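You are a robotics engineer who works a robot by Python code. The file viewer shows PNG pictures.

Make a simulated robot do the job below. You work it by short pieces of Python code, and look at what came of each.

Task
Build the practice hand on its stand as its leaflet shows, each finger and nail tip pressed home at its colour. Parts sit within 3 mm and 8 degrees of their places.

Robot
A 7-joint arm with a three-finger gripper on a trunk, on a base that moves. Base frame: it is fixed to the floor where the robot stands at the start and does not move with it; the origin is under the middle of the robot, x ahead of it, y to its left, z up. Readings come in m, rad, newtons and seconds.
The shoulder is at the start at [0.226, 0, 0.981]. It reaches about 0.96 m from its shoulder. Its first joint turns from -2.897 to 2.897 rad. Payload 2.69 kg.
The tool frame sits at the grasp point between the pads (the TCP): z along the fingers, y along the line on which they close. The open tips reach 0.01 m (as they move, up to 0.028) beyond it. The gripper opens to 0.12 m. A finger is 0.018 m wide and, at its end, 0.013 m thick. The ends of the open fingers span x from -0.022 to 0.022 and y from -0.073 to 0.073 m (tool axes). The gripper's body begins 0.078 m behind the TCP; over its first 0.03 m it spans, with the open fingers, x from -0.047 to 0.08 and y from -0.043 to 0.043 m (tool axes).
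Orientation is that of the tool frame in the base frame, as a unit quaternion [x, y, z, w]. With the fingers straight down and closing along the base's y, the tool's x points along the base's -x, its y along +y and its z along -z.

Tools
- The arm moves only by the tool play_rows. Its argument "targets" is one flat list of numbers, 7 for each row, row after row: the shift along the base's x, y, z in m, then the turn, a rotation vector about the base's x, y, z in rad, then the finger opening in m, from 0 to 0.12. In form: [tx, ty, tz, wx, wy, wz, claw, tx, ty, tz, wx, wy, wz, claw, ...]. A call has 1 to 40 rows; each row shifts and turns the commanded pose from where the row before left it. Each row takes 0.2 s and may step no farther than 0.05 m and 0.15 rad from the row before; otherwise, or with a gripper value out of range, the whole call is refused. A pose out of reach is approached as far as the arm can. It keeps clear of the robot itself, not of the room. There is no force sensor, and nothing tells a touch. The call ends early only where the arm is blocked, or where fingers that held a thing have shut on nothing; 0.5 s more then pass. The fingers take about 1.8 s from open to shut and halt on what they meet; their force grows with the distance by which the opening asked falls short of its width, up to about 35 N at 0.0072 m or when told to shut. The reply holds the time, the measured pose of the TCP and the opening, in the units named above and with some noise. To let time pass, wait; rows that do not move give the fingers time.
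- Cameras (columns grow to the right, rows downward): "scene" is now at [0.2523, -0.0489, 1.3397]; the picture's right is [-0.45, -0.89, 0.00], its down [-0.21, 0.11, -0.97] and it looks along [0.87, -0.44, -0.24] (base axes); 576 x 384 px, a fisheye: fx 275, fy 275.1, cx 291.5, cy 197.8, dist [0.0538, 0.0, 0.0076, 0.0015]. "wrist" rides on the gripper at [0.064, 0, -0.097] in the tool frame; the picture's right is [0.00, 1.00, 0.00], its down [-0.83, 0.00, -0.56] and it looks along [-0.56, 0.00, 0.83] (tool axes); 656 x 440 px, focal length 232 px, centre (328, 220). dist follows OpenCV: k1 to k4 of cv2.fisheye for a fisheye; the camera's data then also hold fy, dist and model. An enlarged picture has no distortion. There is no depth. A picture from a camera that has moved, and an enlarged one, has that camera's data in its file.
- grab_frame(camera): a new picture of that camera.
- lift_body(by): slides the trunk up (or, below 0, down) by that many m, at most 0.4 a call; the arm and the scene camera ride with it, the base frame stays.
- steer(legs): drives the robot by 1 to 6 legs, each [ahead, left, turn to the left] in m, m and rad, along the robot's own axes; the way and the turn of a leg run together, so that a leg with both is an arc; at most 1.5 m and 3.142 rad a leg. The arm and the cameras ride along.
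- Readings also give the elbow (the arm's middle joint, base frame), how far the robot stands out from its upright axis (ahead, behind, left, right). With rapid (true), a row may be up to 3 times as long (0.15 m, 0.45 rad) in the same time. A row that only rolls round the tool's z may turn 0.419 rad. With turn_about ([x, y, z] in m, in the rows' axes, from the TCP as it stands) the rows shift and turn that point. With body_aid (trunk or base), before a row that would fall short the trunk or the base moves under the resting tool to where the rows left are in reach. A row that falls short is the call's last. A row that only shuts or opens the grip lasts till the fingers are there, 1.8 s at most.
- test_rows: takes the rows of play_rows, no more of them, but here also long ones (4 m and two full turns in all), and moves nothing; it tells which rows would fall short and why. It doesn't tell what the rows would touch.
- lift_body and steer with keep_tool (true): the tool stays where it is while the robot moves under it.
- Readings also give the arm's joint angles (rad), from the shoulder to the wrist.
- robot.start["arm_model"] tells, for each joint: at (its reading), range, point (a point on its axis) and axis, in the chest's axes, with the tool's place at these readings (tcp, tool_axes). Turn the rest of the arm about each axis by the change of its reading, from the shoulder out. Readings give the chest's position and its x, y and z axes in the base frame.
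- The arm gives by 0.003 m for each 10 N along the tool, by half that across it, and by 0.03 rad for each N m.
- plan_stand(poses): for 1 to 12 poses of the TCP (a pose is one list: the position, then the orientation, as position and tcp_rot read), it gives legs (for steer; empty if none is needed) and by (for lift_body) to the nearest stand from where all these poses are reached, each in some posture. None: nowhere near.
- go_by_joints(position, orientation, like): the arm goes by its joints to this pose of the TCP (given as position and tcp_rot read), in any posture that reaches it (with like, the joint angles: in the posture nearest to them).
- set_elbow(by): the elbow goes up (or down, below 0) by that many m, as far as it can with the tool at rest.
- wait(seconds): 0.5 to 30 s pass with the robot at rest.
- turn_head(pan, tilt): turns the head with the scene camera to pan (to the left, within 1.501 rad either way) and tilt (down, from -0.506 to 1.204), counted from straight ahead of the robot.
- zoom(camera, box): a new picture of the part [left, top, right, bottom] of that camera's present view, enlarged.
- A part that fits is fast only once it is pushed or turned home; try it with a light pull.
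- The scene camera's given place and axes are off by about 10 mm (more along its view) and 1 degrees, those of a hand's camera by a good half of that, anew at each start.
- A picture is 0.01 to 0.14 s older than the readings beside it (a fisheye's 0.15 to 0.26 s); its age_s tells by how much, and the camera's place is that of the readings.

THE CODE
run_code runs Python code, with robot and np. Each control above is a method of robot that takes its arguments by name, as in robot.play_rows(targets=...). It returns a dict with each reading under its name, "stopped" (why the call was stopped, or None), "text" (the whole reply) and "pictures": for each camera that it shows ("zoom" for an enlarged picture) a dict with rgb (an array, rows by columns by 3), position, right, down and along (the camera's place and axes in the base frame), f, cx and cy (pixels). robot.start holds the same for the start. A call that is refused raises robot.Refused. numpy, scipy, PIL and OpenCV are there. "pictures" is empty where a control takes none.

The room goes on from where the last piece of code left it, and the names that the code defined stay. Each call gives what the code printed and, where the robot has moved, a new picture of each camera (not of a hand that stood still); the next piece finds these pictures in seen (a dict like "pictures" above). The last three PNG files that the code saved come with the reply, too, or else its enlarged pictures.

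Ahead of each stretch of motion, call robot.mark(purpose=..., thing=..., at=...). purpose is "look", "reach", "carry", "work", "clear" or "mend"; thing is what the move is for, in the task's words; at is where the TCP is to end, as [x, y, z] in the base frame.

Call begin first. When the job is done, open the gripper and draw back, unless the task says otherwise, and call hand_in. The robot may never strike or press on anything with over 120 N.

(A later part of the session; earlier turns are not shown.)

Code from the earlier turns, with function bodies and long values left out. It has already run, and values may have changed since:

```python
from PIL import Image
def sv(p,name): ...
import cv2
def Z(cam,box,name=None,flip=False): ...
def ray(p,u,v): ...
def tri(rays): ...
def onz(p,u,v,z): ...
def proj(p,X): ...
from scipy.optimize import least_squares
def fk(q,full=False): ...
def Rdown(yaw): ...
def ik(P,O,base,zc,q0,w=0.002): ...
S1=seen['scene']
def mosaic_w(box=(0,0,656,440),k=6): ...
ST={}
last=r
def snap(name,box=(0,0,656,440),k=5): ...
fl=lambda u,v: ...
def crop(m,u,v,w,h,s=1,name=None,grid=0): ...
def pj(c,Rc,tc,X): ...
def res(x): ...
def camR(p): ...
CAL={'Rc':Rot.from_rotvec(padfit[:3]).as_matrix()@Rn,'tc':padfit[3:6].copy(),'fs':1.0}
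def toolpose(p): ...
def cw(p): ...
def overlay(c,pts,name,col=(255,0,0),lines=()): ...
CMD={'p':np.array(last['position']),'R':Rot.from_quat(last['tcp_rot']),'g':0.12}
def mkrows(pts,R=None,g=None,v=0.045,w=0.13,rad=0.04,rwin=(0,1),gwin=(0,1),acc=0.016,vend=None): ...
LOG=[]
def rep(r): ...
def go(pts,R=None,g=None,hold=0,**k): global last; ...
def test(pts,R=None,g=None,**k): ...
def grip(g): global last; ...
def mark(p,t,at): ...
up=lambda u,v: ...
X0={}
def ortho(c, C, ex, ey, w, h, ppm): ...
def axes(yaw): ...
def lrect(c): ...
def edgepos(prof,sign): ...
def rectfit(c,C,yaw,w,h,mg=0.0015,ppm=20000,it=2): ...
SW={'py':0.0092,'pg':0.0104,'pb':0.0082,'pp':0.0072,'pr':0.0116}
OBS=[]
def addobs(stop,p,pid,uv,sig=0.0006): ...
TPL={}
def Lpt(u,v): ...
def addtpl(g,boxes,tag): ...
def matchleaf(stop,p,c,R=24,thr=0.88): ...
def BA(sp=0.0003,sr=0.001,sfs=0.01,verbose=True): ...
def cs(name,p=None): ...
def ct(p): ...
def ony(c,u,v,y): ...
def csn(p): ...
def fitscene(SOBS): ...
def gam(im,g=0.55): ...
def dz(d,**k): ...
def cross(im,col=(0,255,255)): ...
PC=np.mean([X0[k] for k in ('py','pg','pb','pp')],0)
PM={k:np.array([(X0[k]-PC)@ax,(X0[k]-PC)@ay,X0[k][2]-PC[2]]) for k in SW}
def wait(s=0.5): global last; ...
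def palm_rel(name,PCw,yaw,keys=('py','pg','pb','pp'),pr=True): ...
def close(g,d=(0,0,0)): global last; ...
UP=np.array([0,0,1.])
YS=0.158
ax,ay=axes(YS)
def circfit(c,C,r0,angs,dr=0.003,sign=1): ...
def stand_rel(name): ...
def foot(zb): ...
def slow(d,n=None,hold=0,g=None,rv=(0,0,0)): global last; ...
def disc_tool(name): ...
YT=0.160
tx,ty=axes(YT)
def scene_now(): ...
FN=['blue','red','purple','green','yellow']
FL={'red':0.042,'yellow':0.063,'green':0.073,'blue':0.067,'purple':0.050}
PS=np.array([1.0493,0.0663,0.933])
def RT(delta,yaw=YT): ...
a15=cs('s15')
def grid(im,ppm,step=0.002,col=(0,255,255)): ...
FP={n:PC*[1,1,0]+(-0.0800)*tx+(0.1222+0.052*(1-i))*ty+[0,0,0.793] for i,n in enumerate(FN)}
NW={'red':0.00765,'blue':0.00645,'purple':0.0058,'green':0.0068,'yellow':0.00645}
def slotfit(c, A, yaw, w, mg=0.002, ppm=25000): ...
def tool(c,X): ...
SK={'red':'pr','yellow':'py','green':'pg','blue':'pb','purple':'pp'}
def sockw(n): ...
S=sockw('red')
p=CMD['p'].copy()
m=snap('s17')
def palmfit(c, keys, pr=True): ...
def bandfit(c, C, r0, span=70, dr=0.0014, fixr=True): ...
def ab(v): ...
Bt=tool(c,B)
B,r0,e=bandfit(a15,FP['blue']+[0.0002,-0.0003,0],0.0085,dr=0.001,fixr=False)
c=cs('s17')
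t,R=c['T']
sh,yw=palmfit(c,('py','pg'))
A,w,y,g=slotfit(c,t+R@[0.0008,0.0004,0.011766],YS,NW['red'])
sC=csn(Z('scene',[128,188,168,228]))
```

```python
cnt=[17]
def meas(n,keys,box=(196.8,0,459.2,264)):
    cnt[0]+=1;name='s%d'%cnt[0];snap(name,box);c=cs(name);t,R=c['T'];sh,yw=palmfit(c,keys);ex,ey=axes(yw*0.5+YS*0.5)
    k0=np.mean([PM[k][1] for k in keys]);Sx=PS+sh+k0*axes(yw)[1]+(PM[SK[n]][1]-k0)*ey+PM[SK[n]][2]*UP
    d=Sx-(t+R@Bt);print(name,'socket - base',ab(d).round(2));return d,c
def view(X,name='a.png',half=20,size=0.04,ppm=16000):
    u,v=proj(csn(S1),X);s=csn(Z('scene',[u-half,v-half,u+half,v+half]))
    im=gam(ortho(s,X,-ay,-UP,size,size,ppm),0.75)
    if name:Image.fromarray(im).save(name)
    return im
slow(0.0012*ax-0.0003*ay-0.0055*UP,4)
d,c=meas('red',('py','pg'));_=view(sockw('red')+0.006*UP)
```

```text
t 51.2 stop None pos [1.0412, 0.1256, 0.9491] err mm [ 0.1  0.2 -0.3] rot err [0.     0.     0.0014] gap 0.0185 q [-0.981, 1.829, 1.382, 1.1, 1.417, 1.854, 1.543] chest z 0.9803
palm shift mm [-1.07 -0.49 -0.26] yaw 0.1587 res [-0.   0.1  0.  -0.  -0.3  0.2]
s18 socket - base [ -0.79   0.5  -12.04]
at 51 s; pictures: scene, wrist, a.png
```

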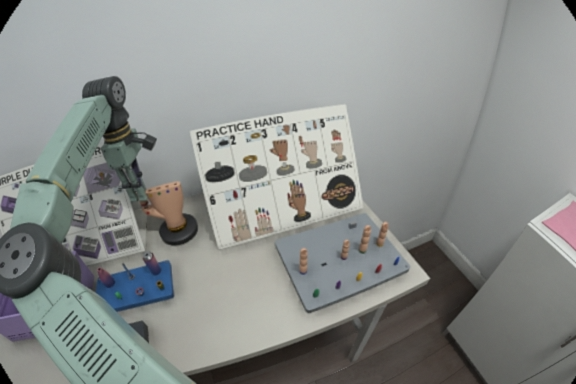

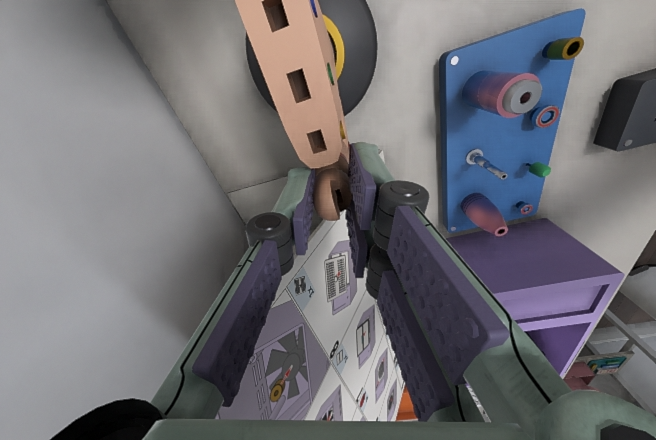

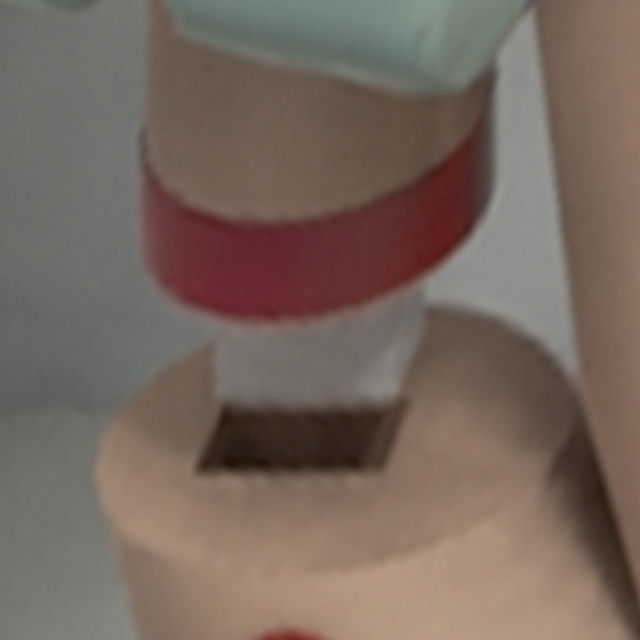

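```python
def path(steps,hold=0):
    global last
    rows=[]
    for s in steps: rows+=list(map(float,s))+[0,0,0,float(CMD['g'])]
    last=robot.play_rows(targets=rows+[0,0,0,0,0,0,float(CMD['g'])]*hold);CMD['p']=CMD['p']+np.sum(steps,0);LOG.append((dict(CMD),{k:v for k,v in last.items() if k!='pictures'}));rep(last)
    if last['stopped']:print(last['text'])
mark('work','red thumb',sockw('red')+0.053*UP)
cor=-0.0005*ax+0.00035*ay
path([cor/2-0.0006*UP,cor/2-0.0006*UP,-0.0012*UP,-0.0013*UP,-0.0013*UP])
d,c=meas('red',('py','pg'));_=view(sockw('red')+0.006*UP)
```

```text
t 52.4 stop None pos [1.0408, 0.1271, 0.9449] err mm [0.3 1.4 0.5] rot err [0.     0.     0.0014] gap 0.0185 q [-0.986, 1.824, 1.384, 1.107, 1.419, 1.848, 1.543] chest z 0.9803
palm shift mm [-1.05  0.57 -0.46] yaw 0.1594 res [-0.1  0.1  0.1 -0.1 -0.6  0.3]
s19 socket - base [-0.25 -0.57 -7.69]
at 52 s; pictures: scene, wrist, a.png
```

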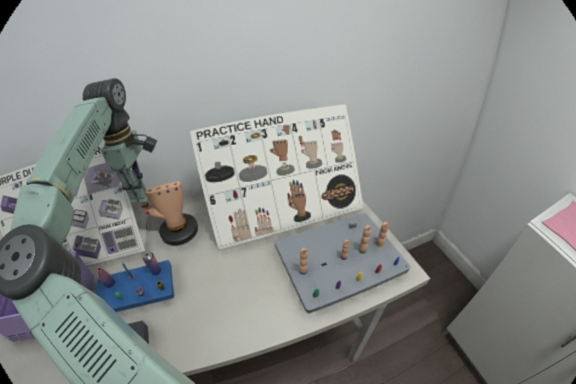

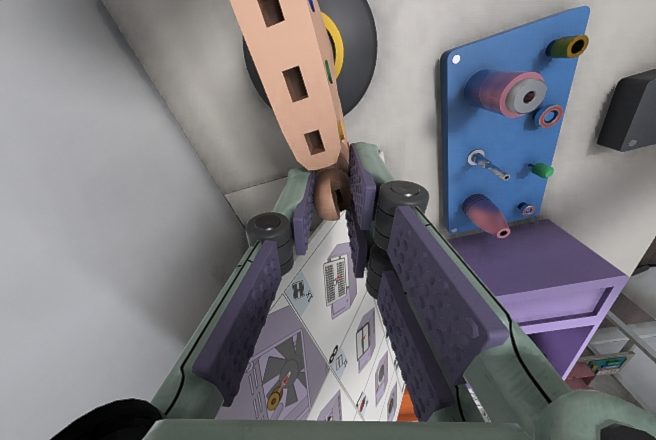

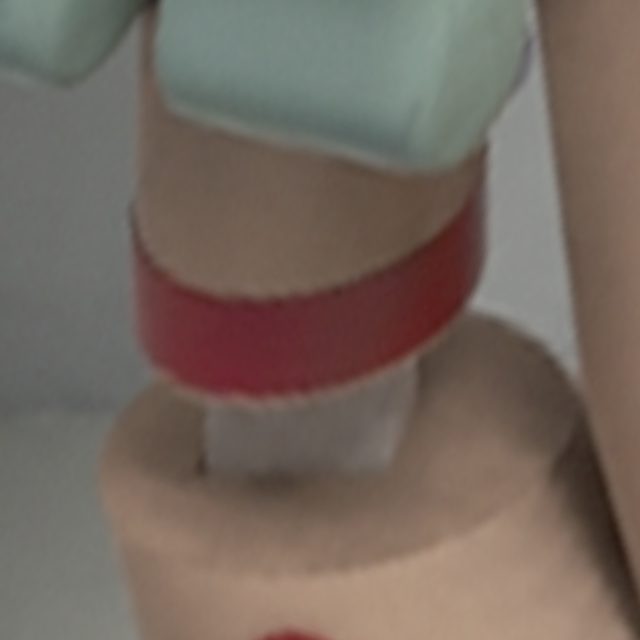

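```python
def held(c,n,z):
    t,R=c['T'];A,w,y,g=slotfit(c,t+R@[0.0005,0.0004,z],YS,NW[n]);print(' slot in tool',(tool(c,A)*1e3).round(2),round(w*1e3,2),round(y,3),round(g,1))
slow(-0.0142*UP,6,hold=1)
d,c=meas('red',('py','pg'));held(c,'red',0.011766);i1=view(sockw('red')+0.006*UP,None)
zc=0.5*(last['position'][2]+c['T'][0][2])
if d[2]>-0.0012:
    slow([0,0,zc+0.003-CMD['p'][2]],3,hold=1)
    d,c=meas('red',('py','pg'));held(c,'red',0.011766)
i2=view(sockw('red')+0.006*UP,None);Image.fromarray(np.hstack([i1,i2])).save('a.png')
```

```text
t 53.9 stop None pos [1.0408, 0.1262, 0.9367] err mm [0.3 0.5 6.5] rot err [ 0.0011 -0.0043  0.0043] gap 0.0185 q [-0.997, 1.81, 1.389, 1.133, 1.426, 1.833, 1.529] chest z 0.9806
palm shift mm [ 0.13 -1.   -0.09] yaw 0.161 res [-0.2  0.1  0.1 -0.1 -0.1  0.8]
s20 socket - base [-0.13 -0.24  0.3 ]
 slot in tool [ 0.6   0.44 11.77] 7.71 0.151 1.2
t 54.8 stop None pos [1.0411, 0.1261, 0.9368] err mm [ 0.6  0.4 -3.2] rot err [0.     0.     0.0043] gap 0.0185 q [-0.995, 1.815, 1.389, 1.131, 1.422, 1.836, 1.529] chest z 0.9805
palm shift mm [-0.75 -0.26 -0.69] yaw 0.1585 res [-0.   0.1  0.  -0.1 -0.9  0.1]
s21 socket - base [-0.12 -0.24  0.29]
 slot in tool [ 0.56  0.46 11.77] 7.71 0.15 1.3
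at 55 s; pictures: scene, wrist, a.png
```

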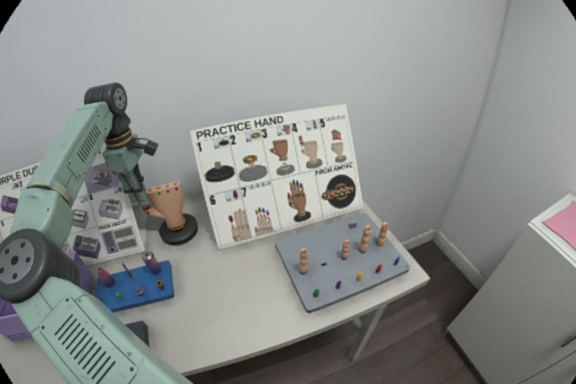

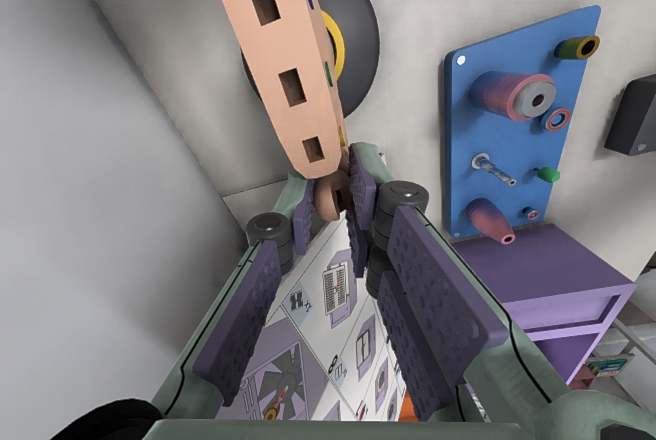

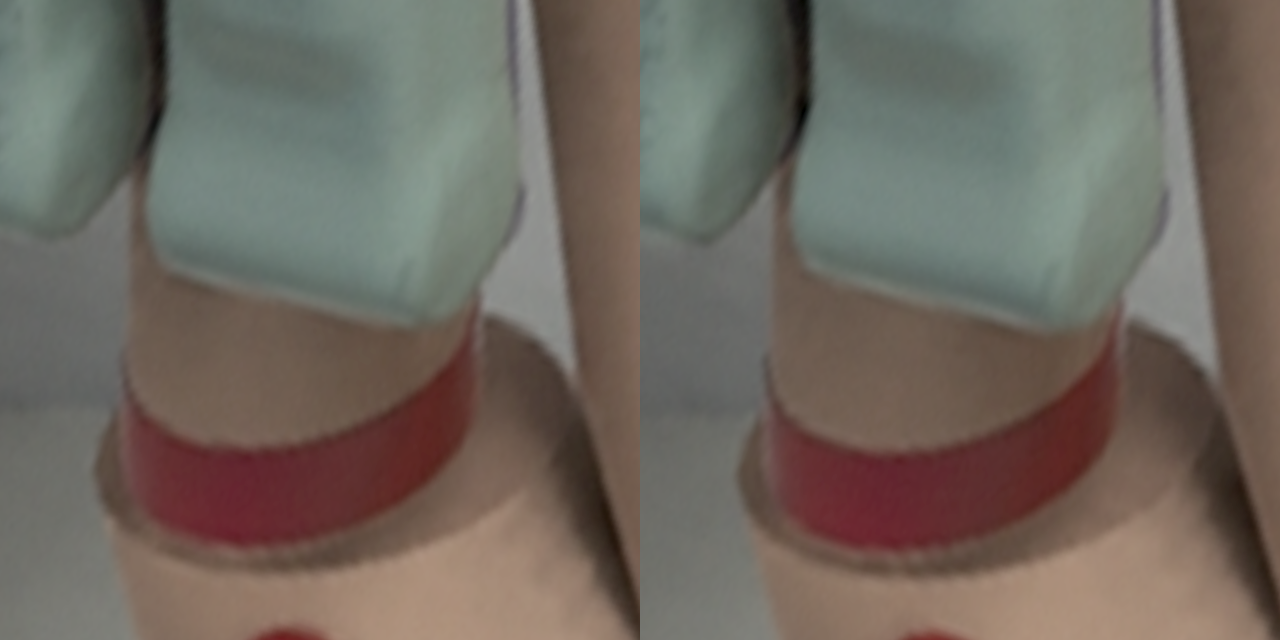

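```python
CAL0=dict(CAL)
xb=BA(sp=0.0007)
for n in FN: print(n,ab(X0['F'+n]+0.0046*tx-FP[n]))
print(X0['screwL'],X0['screwR'],X0['pg'])
PS[2]=0.9326
def release(g,dzn):
    global last
    last=robot.play_rows(targets=[0,0,float(dzn),0,0,0,float(CMD['g']),0,0,0,0,0,0,float(g)]);CMD['p']=CMD['p']+[0,0,dzn];CMD['g']=g;rep(last)
mark('clear','red thumb',CMD['p']+0.06*UP)
release(0.028,-0.003)
def tofinger(n,delta,depth,zup):
    R=RT(delta);G=FP[n]+[0,0,FL[n]-depth+0.028]-0.0005*R.as_matrix()[:,1]
    mark('reach',n+' finger',G);p=CMD['p']
    go([[p[0],p[1],zup],[0.96,0.02,zup+0.005],[G[0],G[1],0.975],G],R,0.032,rad=0.035,rwin=(0.2,0.8),gwin=(0.25,1),acc=0.014)
    cnt[0]+=1;name='s%d'%cnt[0];snap(name);c=cs(name)
    A,w,y,g=slotfit(c,FP[n]+FL[n]*UP,YT,NW[n],mg=0.0025);print(name,'slot',ab(A-FP[n]).round(2),round(w*1e3,2),round(y,3),round(g,1),'tool',tool(c,A)*1e3)
    B,r0,e=bandfit(c,A-FL[n]*UP,FR[n],dr=0.0009,fixr=False);print('base',ab(B-FP[n]),r0,e,tool(c,B)*1e3)
    Image.fromarray(np.hstack([cross(ortho(c,A,-ty,-tx,0.024,0.024,20000)),cross(ortho(c,B,-ty,-tx,0.024,0.024,20000))])).save('a.png')
    return c,A,B,r0
FR={'red':0.01078,'blue':0.00897,'yellow':0.0093,'green':0.0095,'purple':0.0082};NW.update(yellow=0.0067,green=0.00685)
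c,A,B,r0=tofinger('yellow',0,0.020,1.01)
```

```text
mount [ 0.007  -0.0091 -0.007   0.0552 -0.0013 -0.086 ] fs 1.000083549205116 
 sd [0.0009 0.0009 0.0012 0.0003 0.0002 0.0005] 0.0013776580134609215 rms 0.22524760768365867 pad 1.456566407018889 [ 0.0068 -0.0003  0.0084  0.0129  0.009   0.0085 -0.0359  0.0616]
s0 [ 0.08  0.2  -0.14  0.19  0.04  0.08]
s1 [-0.54  0.17  0.08  0.11 -0.14  0.09]
s15 [-0.26  0.16  0.33  0.34  0.15  0.16]
s2 [ 0.24 -0.28  0.08 -0.1  -0.18 -0.24]
s3 [ 0.3   0.34  0.53 -0.95  0.21  0.59]
s7 [ 0.16 -0.64 -1.05  0.05  0.06 -0.16]
blue [ 0.0949 -0.1759 66.9818]
red [ 0.0699 -0.1785 41.0024]
purple [ 0.0573 -0.1703 49.0157]
green [ 0.0367 -0.2259 72.9648]
yellow [ 0.0185 -0.2138 63.0074]
[ 0.9422 -0.1985  0.7941] [ 0.7934 -0.476   0.7942] [ 0.947  -0.3843  0.914 ]
t 55.5 stop None pos [1.0412, 0.1259, 0.9368] err mm [ 0.7  0.2 -0.2] rot err [ 0.0041 -0.0017 -0.0014] gap 0.0282 q [-0.995, 1.813, 1.389, 1.133, 1.424, 1.833, 1.531] chest z 0.9809
t 59.9 stop None pos [0.8749, -0.4403, 0.8636] err mm [-0.6  0.9 -0.4] rot err [ 0.0017 -0.0041 -0.0028] gap 0.0316 q [-0.208, 1.88, 1.536, 1.71, 1.262, 1.562, -0.094] chest z 0.9817
s22 slot [ 0.75 -1.08 63.  ] 6.73 0.153 7.6 tool [ 0.3586 -0.8165  7.3492]
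base [ 0.9047 -0.5429  0.    ] 0.00926941940676234 2.1154441881843407e-05 [-0.1033 -0.6967 70.3499]
at 60 s; pictures: scene, wrist, a.png
```

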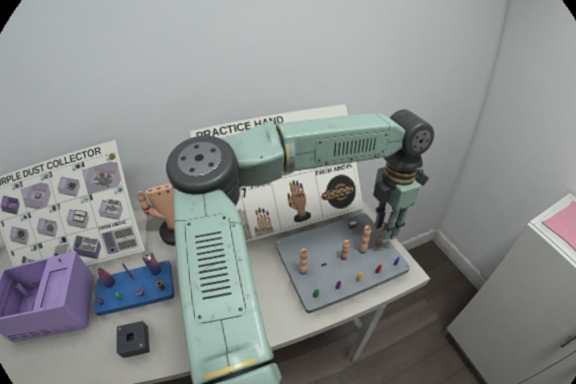

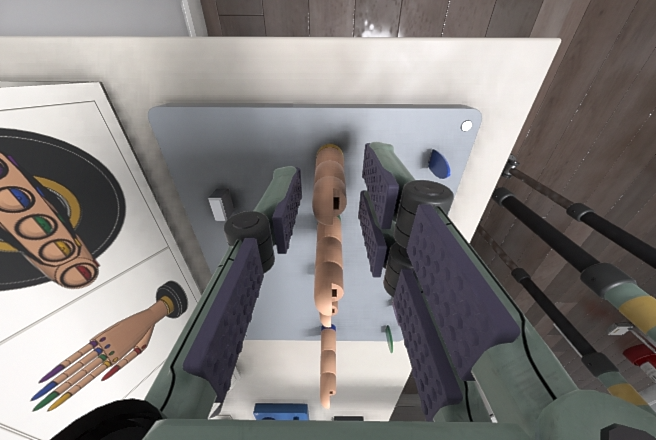

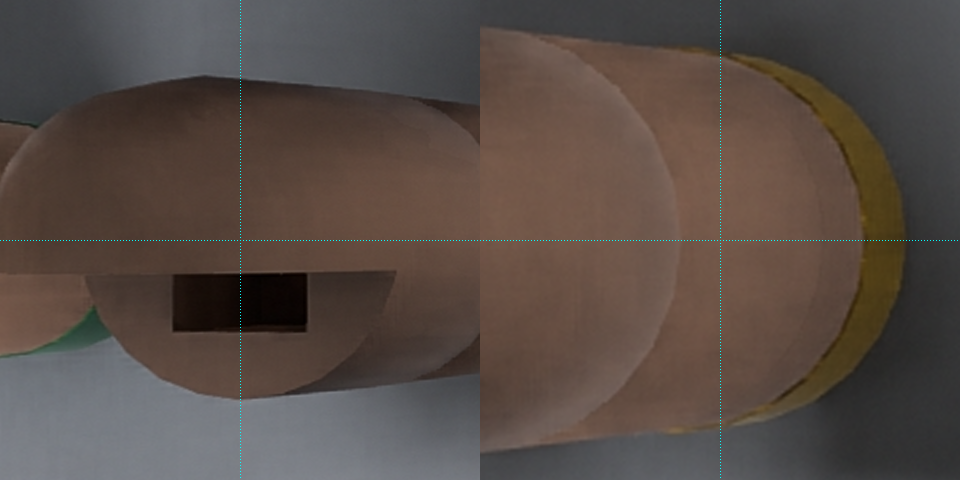

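```python
FL.update(blue=0.067,purple=0.049)
for n in FN: FP[n]=FP[n]-0.0002*ty
def grasp_finger(n,c,A,r0):
    global Bt,At,yawrel
    e=tool(c,A)-[0.0004,0.0005,0];e[2]=0;d=0.7*(c['T'][1]@e);d[2]=0
    close(0.006,d if np.linalg.norm(d)>0.0004 else (0,0,0))
    cnt[0]+=1;name='s%d'%cnt[0];snap(name,(262.4,110,393.6,286));c=cs(name)
    A,w,y,g=slotfit(c,FP[n]+FL[n]*UP,YT,NW[n],mg=0.0025);At=tool(c,A);print(name,'slot',round(w*1e3,2),round(y,3),round(g,1),'tool',At*1e3)
    B,r0,e=bandfit(c,A-FL[n]*UP+0.0004*ty,r0,dr=0.0008);Bt=tool(c,B)+[0.0003,0,0];print('base',r0,e,Bt*1e3);FR[n]=r0
def carry_finger(n,delta,keys,h=0.017,zc=1.035):
    global Bt
    R=RT(delta,YS+0.001);S=sockw(n)+[0.0003,0.0001,0]-R.as_matrix()@Bt;p=CMD['p'].copy()
    mark('carry',n+' finger',S)
    zt=S[2]+0.045
    pts=[[p[0],p[1],1.0+FL[n]-0.05],[0.95,0.03,zt+0.005],[S[0]-0.03,S[1]-0.008,zt+0.003],[S[0],S[1],zt],S+h*UP]
    print(robot.test_rows(targets=mkrows(pts,R,rad=0.05,acc=0.011)[0])['text'])
    go(pts,R,rad=0.05,acc=0.011)
    d,c=meas(n,keys,(196.8,0,459.2,264));t,Rr=c['T'];held(c,n,At[2])
    B,r0,e=bandfit(c,t+Rr@(Bt-[0.0003,0,0]),FR[n],dr=0.0008);print('base now',e,(tool(c,B)+[0.0003,0,0])*1e3)
    Image.fromarray(np.hstack([view(sockw(n)+0.008*UP,None),cross(ortho(c,B,-ay,-ax,0.04,0.04,16000))])).save('a.png')
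    return d,c
grasp_finger('yellow',c,A,r0)
d,c=carry_finger('yellow',0,('pg','pb','pp'))
```

```text
t 61.0 stop None pos [0.8764, -0.4398, 0.8638] err mm [-0.   1.2 -0.2] rot err [ 0.0017 -0.0041 -0.0028] gap 0.016 q [-0.209, 1.88, 1.536, 1.709, 1.264, 1.562, -0.091] chest z 0.9817
s23 slot 6.69 0.261 4.4 tool [1.4927 0.3116 7.0378]
base 0.00926941940676234 1.993664748346606e-05 [ 1.1159  0.7892 70.0364]
every row is in reach
t 65.7 stop None pos [1.0455, 0.1018, 1.02] err mm [0.5 1.6 0.4] rot err [ 0.0017 -0.0041 -0.0018] gap 0.016 q [-0.89, 1.941, 1.361, 0.963, 1.37, 1.943, 1.264] chest z 0.9797
palm shift mm [ 0.13 -0.92 -0.26] yaw 0.1591 res [ 0.1  0.1 -0.3 -0.1  0.2  0.  -0.3  0.3]
s24 socket - base [ -1.31  -0.8  -18.15]
 slot in tool [1.52 0.04 7.04] 6.67 0.247 0.8
base now 3.1309596188043576e-05 [ 1.1328  0.7415 70.0365]
at 66 s; pictures: scene, wrist, a.png
```

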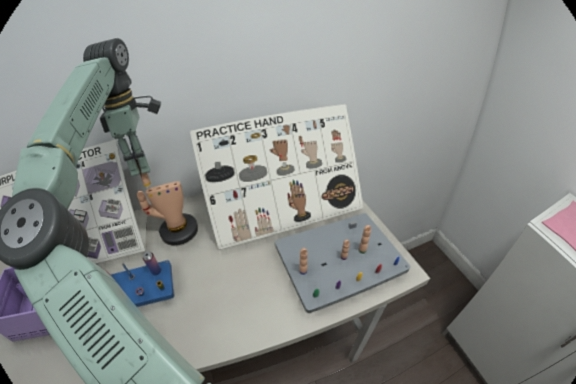

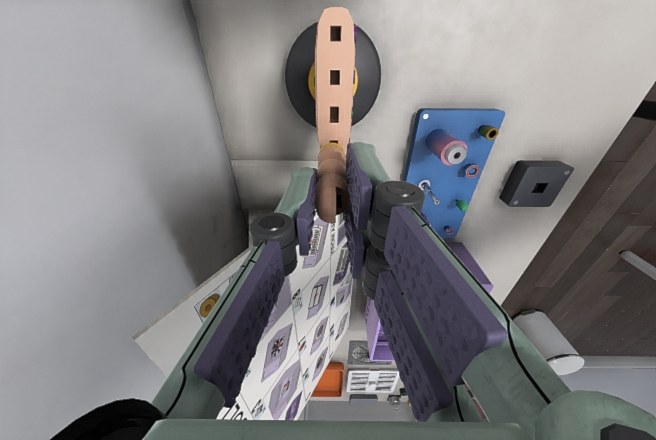

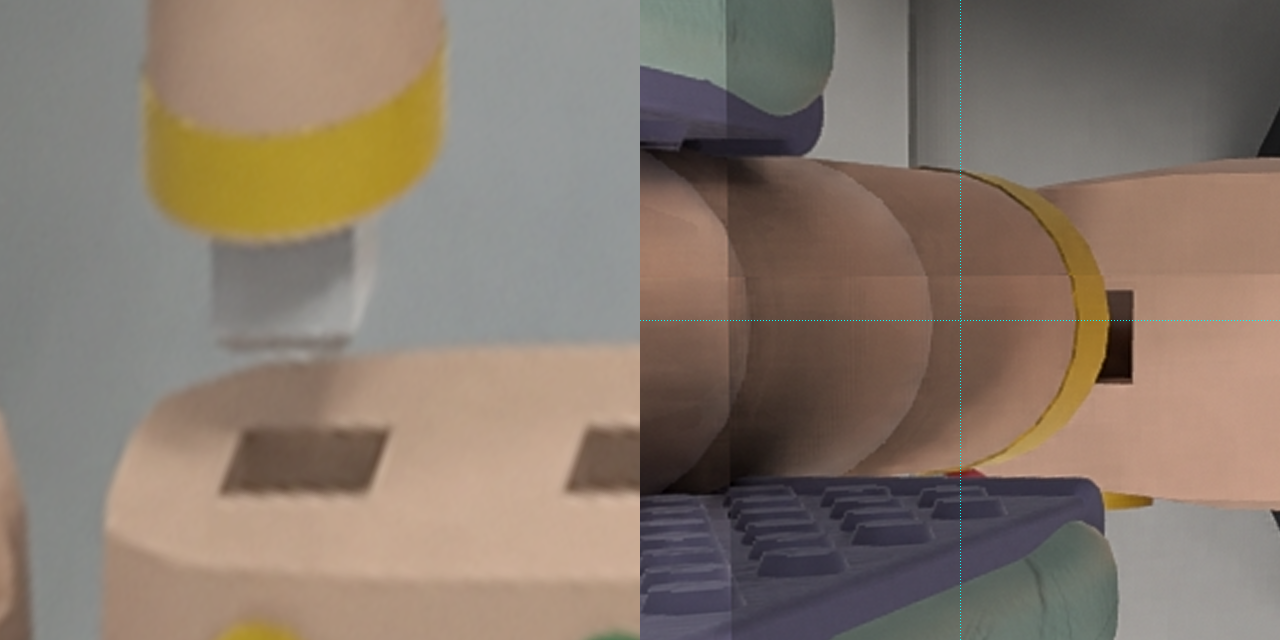

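```python
def norm(im,lo=1,hi=99):
    a,b=np.percentile(im,[lo,hi]);return (255*np.clip((im-a)/(b-a),0,1)**0.6).astype(np.uint8)
ims=[]
for s_ in ('s23','s24'):
    c_=cs(s_);t,R=c_['T'];ims.append(cross(norm(ortho(c_,t+R@At,-ay,-ax,0.024,0.024,25000))))
Image.fromarray(np.hstack(ims)).save('a.png')
```

```text
at 66 s; pictures: a.png
```

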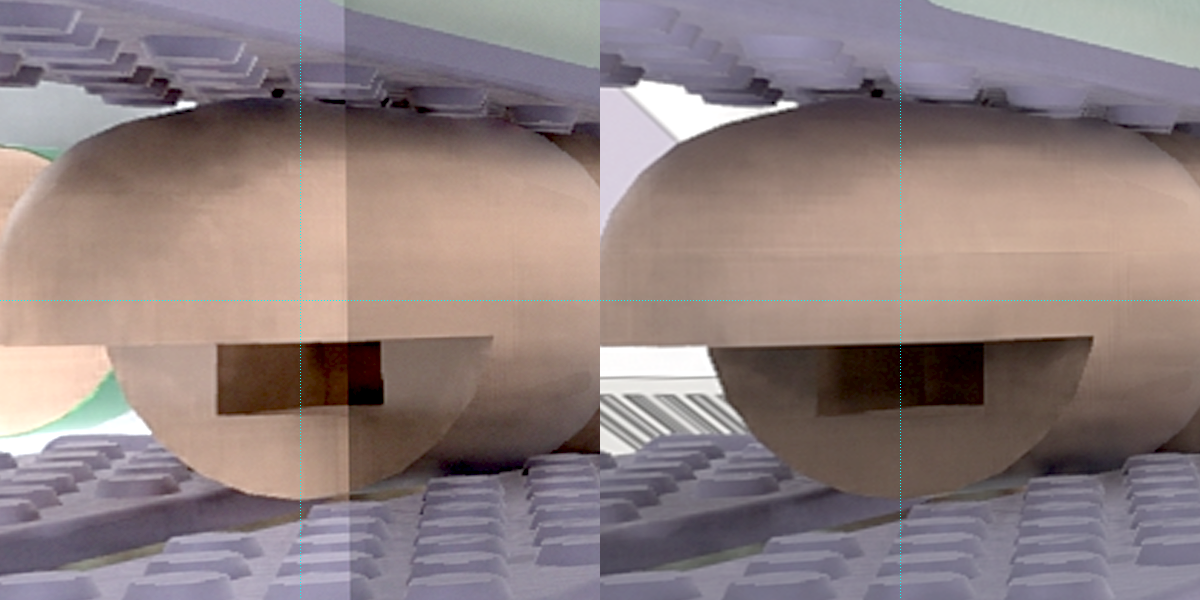

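```python
def approach(n,keys,d,gain=0.6,h=0.0115):
    slow(np.r_[gain*d[:2],d[2]+h],4);return meas(n,keys)
def enter(n,keys,d,gain=0.65):
    mark('work',n+' finger',CMD['p']+d)
    cor=np.r_[gain*d[:2],0];rest=(d[2]+0.0065+0.0008)/3
    path([cor/2-0.0004*UP,cor/2-0.0004*UP]+[rest*UP]*3);return meas(n,keys)
K=('pg','pb','pp')
d,c=approach('yellow',K,d)
if np.abs(d[:2]).max()<0.001: d,c=enter('yellow',K,d)
_=view(sockw('yellow')+0.006*UP)
```

```text
t 66.9 stop None pos [1.0444, 0.0998, 1.0122] err mm [ 0.1  0.2 -0.8] rot err [ 0.0015 -0.0013 -0.0018] gap 0.016 q [-0.906, 1.93, 1.36, 0.998, 1.368, 1.932, 1.246] chest z 0.9797
palm shift mm [ 0.68  0.21 -0.03] yaw 0.1587 res [-0.   0.2 -0.  -0.2  0.   0.1 -0.   0.2]
s25 socket - base [  0.55   0.84 -10.88]
t 68.1 stop None pos [1.0459, 0.1006, 1.0082] err mm [ 1.3  0.4 -0.4] rot err [ 0.0017 -0.0041 -0.0018] gap 0.016 q [-0.909, 1.923, 1.363, 1.005, 1.37, 1.925, 1.244] chest z 0.9797
palm shift mm [ 0.73 -0.02 -1.07] yaw 0.1592 res [ 0.1  0.5 -0.3 -0.5  0.2  0.1 -1.3  0.3]
s26 socket - base [-0.15  0.04 -6.24]
at 68 s; pictures: scene, wrist, a.png
```

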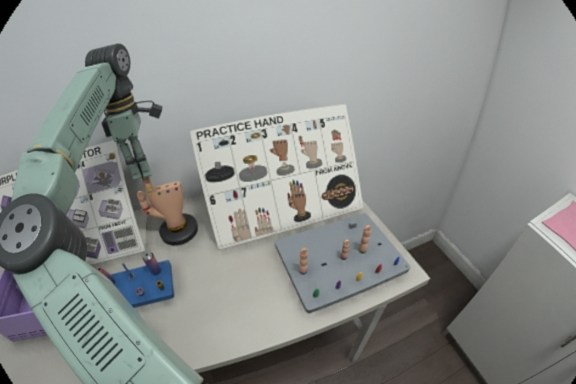

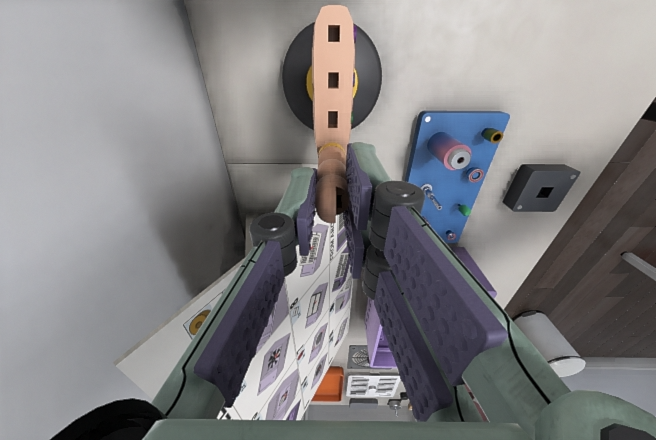

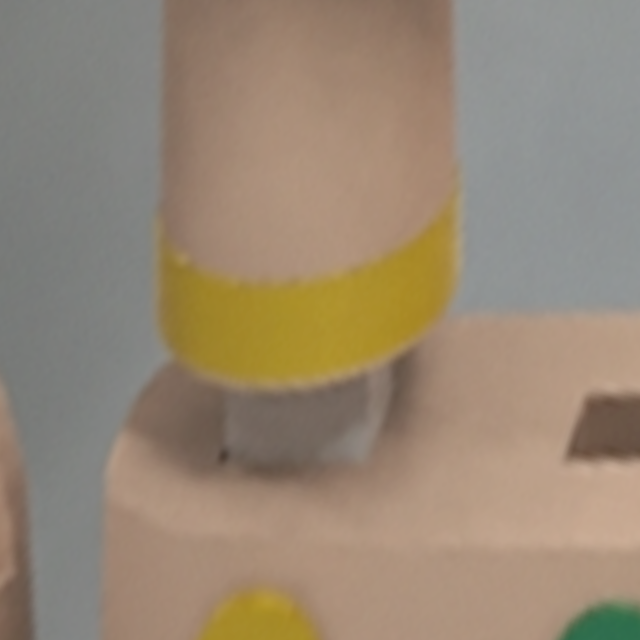

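```python
def press(n,keys,d,over=0.0065):
    slow([0,0,d[2]-over],5,hold=1)
    d,c=meas(n,keys);held(c,n,At[2]);i1=view(sockw(n)+0.006*UP,None)
    zc=0.5*(last['position'][2]+c['T'][0][2])
    if d[2]>-0.0012:
        slow([0,0,zc+0.003-CMD['p'][2]],3,hold=1)
        d,c=meas(n,keys);held(c,n,At[2])
    i2=view(sockw(n)+0.006*UP,None);Image.fromarray(np.hstack([i1,i2])).save('a.png');return d,c
d,c=press('yellow',K,d)
# leaflet's top left corner, for the camera's clearance
wl=cw(robot.grab_frame(camera='wrist')['pictures']['wrist']);s_=csn(Z('scene',[175,110,215,150],'b.png'))
```

```text
t 69.6 stop None pos [1.0442, 0.1011, 1.0021] err mm [-0.4  0.9  6.2] rot err [ 0.0007 -0.0085 -0.0033] gap 0.016 q [-0.92, 1.913, 1.363, 1.03, 1.374, 1.911, 1.236] chest z 0.9805
palm shift mm [ 0.48 -0.34 -0.41] yaw 0.1602 res [-0.2  0.3  0.2 -0.3 -0.   0.1 -0.5  0.5]
s27 socket - base [ 0.16 -0.01  0.24]
 slot in tool [1.52 0.05 7.04] 6.67 0.247 1.2
t 70.5 stop None pos [1.0446, 0.1011, 1.0022] err mm [ 0.   0.9 -2.8] rot err [ 0.0017 -0.0041 -0.0033] gap 0.016 q [-0.918, 1.915, 1.363, 1.025, 1.372, 1.916, 1.237] chest z 0.9803
palm shift mm [-0.13  0.45 -0.18] yaw 0.1591 res [-0.1  0.2  0.1 -0.2  0.   0.1 -0.2  0.3]
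s28 socket - base [ 0.13 -0.    0.13]
 slot in tool [1.5  0.09 7.04] 6.68 0.228 1.4
at 71 s; pictures: scene, wrist, a.png, b.png
```

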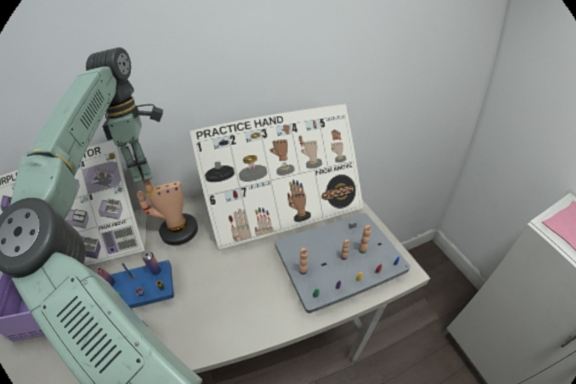

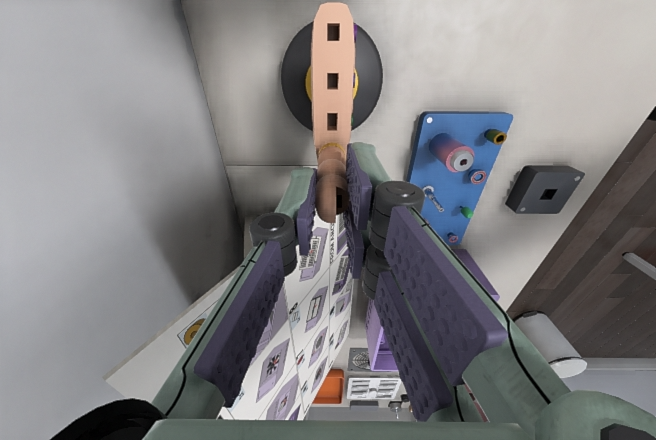

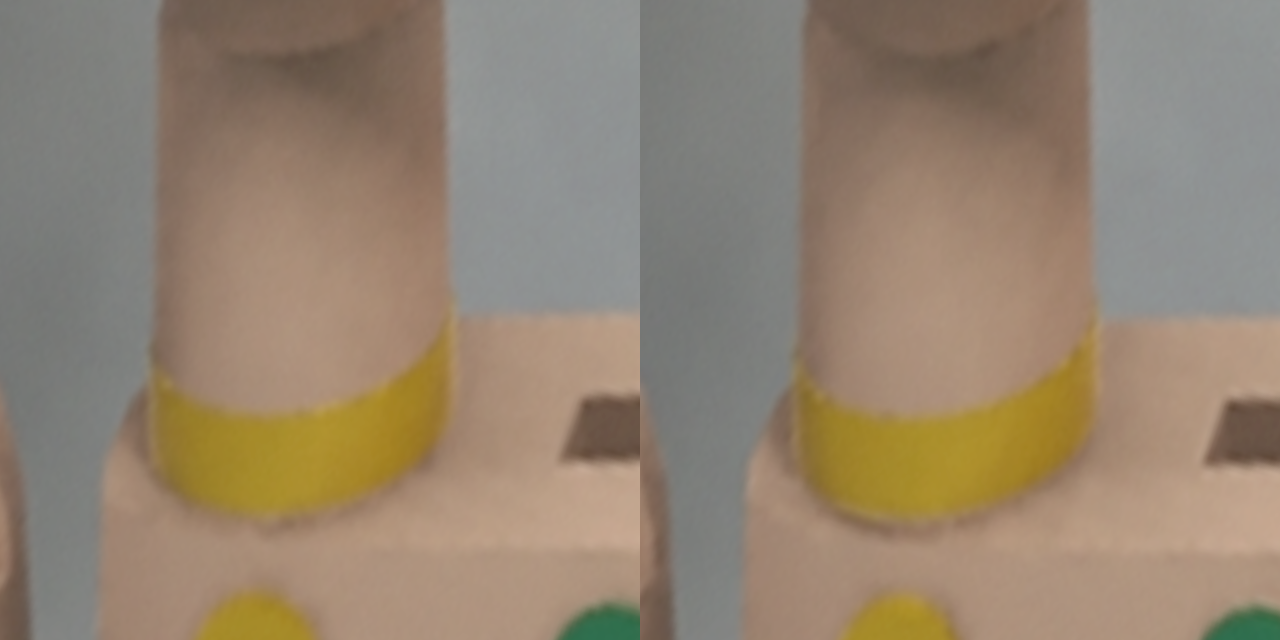

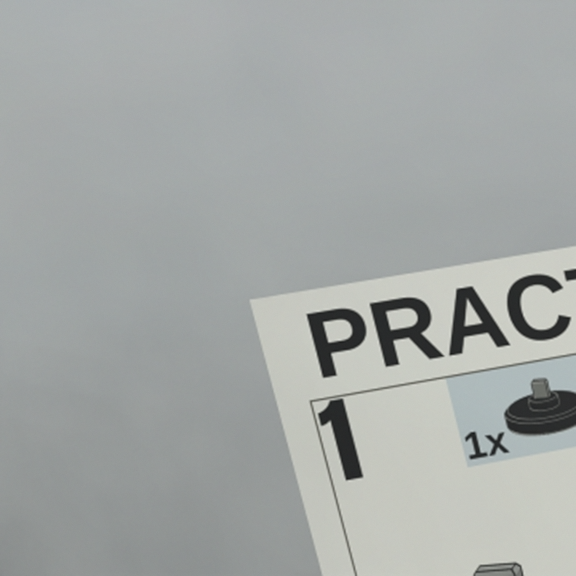

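```python
LPts=np.array([X0[k] for k in TPL if len({o[0] for o in OBS if o[1]==k})>1]);lc=LPts.mean(0);ln=np.linalg.svd(LPts-lc)[2][2]
o,dd=ray(s_,250,300);TL=o+dd*((lc-o)@ln)/(dd@ln);print('leaflet top left',TL,ab(TL-PS))
def look_finger(n):
    cnt[0]+=1;name='s%d'%cnt[0];snap(name);c=cs(name)
    A,w,y,g=slotfit(c,FP[n]+FL[n]*UP,YT,NW[n],mg=0.0025);print(name,'slot',ab(A-FP[n]).round(2),round(w*1e3,2),round(y,3),round(g,1),'tool',tool(c,A)*1e3)
    B,r0,e=bandfit(c,A-FL[n]*UP+0.0004*ty,FR[n],dr=0.0009,fixr=False);print('base',ab(B-FP[n]),r0,e,tool(c,B)*1e3)
    Image.fromarray(np.hstack([cross(ortho(c,A,-ty,-tx,0.024,0.024,20000)),cross(ortho(c,B,-ty,-tx,0.024,0.024,20000))])).save('a.png')
    return c,A,B,r0
def tofinger(n,delta,depth,up_=0.05):
    R=RT(delta);G=FP[n]+[0,0,FL[n]-depth+0.028]-R.as_matrix()@[0,0.0005,0]+[0.0004,-0.0005,0]
    mark('reach',n+' finger',G);p=CMD['p']+0.04*CMD['R'].as_matrix()[:,0]+up_*UP
    pts=[p,[0.96,-0.02,p[2]],[G[0],G[1],0.975],G]
    kw=dict(rad=0.035,rwin=(0.2,0.8),gwin=(0.25,1),acc=0.014)
    print(robot.test_rows(targets=mkrows(pts,R,0.032,**kw)[0])['text'])
    go(pts,R,0.032,**kw)
    return look_finger(n)
mark('clear','yellow finger',CMD['p']+0.05*UP-0.04*ay)
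release(0.030,-0.003)
c,A,B,r0=tofinger('green',12,0.020)
```

```text
leaflet top left [ 1.1053 -0.0219  1.0425] [ 41.4058 -95.877  109.9212]
t 71.4 stop None pos [1.0447, 0.1013, 1.0019] err mm [ 0.1  1.1 -0.1] rot err [ 0.0017 -0.0041 -0.0033] gap 0.0296 q [-0.918, 1.913, 1.365, 1.025, 1.372, 1.915, 1.237] chest z 0.9807
every row is in reach
t 75.4 stop None pos [0.8678, -0.3914, 0.8715] err mm [ 0.2 -1.  -2.5] rot err [-0.0011 -0.0017  0.0004] gap 0.0323 q [-0.358, 1.895, 1.487, 1.84, 1.237, 1.562, -0.291] chest z 0.9805
s29 slot [ 0.48  0.03 73.  ] 6.87 0.153 5.3 tool [-0.2224  0.358   5.3735]
base [0.3649 0.4945 0.    ] 0.009478708068183269 2.294561148759311e-05 [-0.8039  0.4507 78.3726]
at 75 s; pictures: scene, wrist, a.png
```

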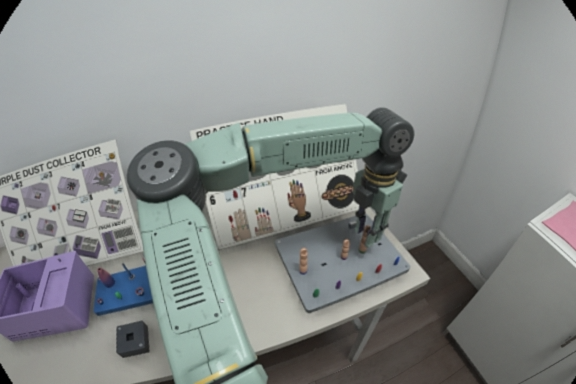

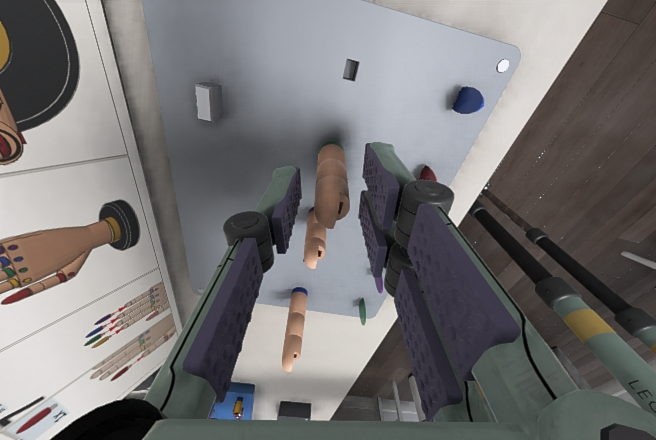

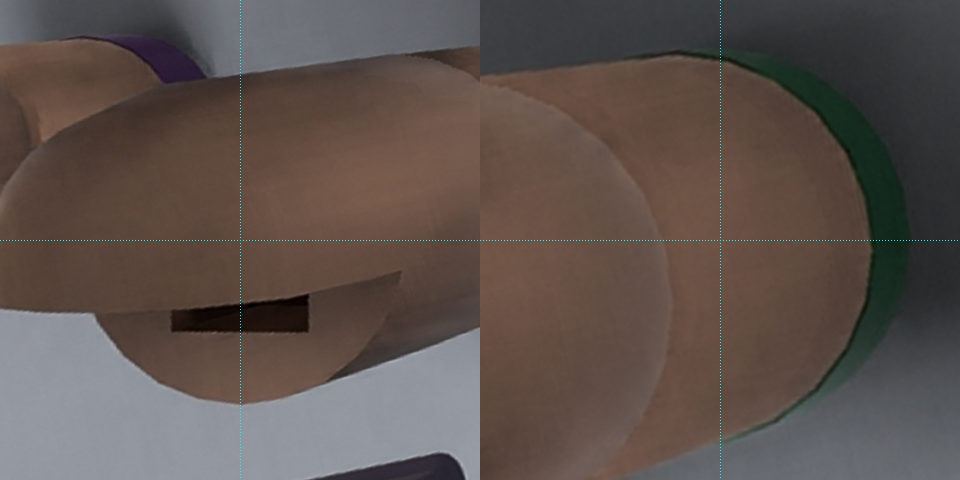

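```python
grasp_finger('green',c,A,r0)
K=('pb','pp')
d,c=carry_finger('green',12,K,h=0.015)
```

```text
t 76.5 stop None pos [0.8677, -0.3903, 0.8714] err mm [ 0.1 -0.3 -2.6] rot err [-0.0011 -0.0017  0.0004] gap 0.016 q [-0.358, 1.897, 1.485, 1.838, 1.236, 1.562, -0.29] chest z 0.9805
s30 slot 6.85 0.138 4.3 tool [-0.5731  0.4274  5.7629]
base 0.009478708068183269 1.9773207020363365e-05 [-0.8919  0.54   78.762 ]
every row is in reach
t 81.0 stop None pos [1.0475, 0.0774, 1.0263] err mm [-1.2  0.8 -0.1] rot err [ 0.0016 -0.0011  0.0014] gap 0.016 q [-0.867, 1.95, 1.353, 0.988, 1.356, 1.95, 1.0] chest z 0.9807
palm shift mm [ 0.23  0.49 -1.43] yaw 0.1584 res [-0.2  0.6  0.2 -0.5 -1.8  0.1]
s31 socket - base [  0.47  -0.65 -15.27]
 slot in tool [-0.68  0.4   5.76] 6.83 0.133 4.4
base now 3.1918003635337394e-05 [-0.2705  0.6928 78.7622]
at 81 s; pictures: scene, wrist, a.png
```

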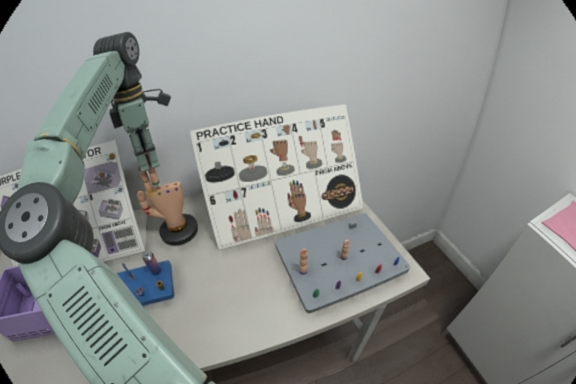

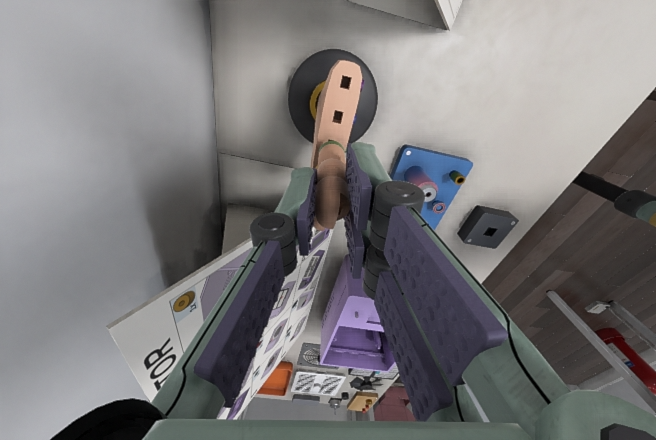

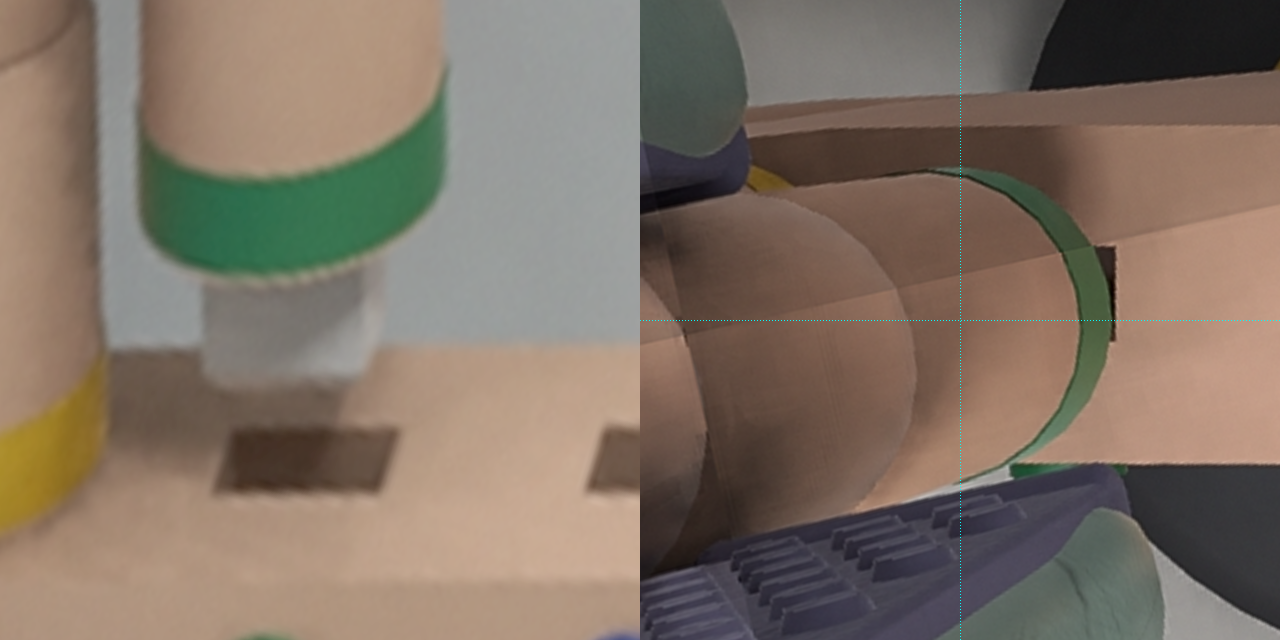

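```python
Bt=np.array([-0.0005,0.00069,0.07876])
d=0.00055*ax-0.00055*ay-0.015*UP
def insert(n,K,d):
    d,c=approach(n,K,d,h=0.0112)
    if np.abs(d[:2]).max()<0.001:
        d,c=enter(n,K,d)
        if d[2]>-0.0076 and np.abs(d[:2]).max()<0.0008:
            return press(n,K,d)
    view(sockw(n)+0.006*UP);return d,c
d,c=insert('green',K,d)
```

```text
t 81.9 stop None pos [1.0482, 0.0785, 1.023] err mm [-0.9  2.1  0.4] rot err [-0.0011 -0.0016  0.0014] gap 0.016 q [-0.867, 1.944, 1.354, 0.99, 1.358, 1.944, 1.0] chest z 0.9807
palm shift mm [ 0.51  1.26 -0.22] yaw 0.1585 res [-0.1  0.1  0.1 -0.1 -0.3  0.1]
s32 socket - base [ -0.31   0.31 -12.65]
t 83.2 stop None pos [1.0496, 0.0778, 1.0159] err mm [ 0.8  1.3 -0.5] rot err [-0.     -0.      0.0014] gap 0.016 q [-0.876, 1.936, 1.356, 1.009, 1.36, 1.936, 0.991] chest z 0.9807
palm shift mm [ 0.79 -0.07  0.69] yaw 0.1583 res [ 0.  -0.3 -0.   0.2  0.9  0.1]
s33 socket - base [-0.22  0.09 -5.64]
t 84.4 stop None pos [1.0484, 0.0766, 1.0105] err mm [-0.4  0.1  6.2] rot err [ 0.001  -0.0056  0.0014] gap 0.0155 q [-0.887, 1.925, 1.358, 1.031, 1.361, 1.923, 0.983] chest z 0.9807
palm shift mm [ 0.07 -0.24  0.49] yaw 0.1584 res [ 0.  -0.2 -0.   0.2  0.6  0.1]
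s34 socket - base [-0.01  0.33 -0.04]
 slot in tool [-0.49  0.42  5.76] 6.85 0.133 5.3
t 85.4 stop None pos [1.0493, 0.0778, 1.0107] err mm [ 0.5  1.3 -3.5] rot err [-0.0016  0.0011 -0.0003] gap 0.0155 q [-0.881, 1.929, 1.358, 1.023, 1.36, 1.929, 0.984] chest z 0.9814
palm shift mm [ 0.18  0.09 -0.28] yaw 0.1574 res [ 0.   0.1 -0.  -0.1 -0.3 -0.2]
s35 socket - base [-0.03  0.38  0.07]
 slot in tool [-0.47  0.45  5.76] 6.85 0.129 4.6
at 85 s; pictures: scene, wrist, a.png
```

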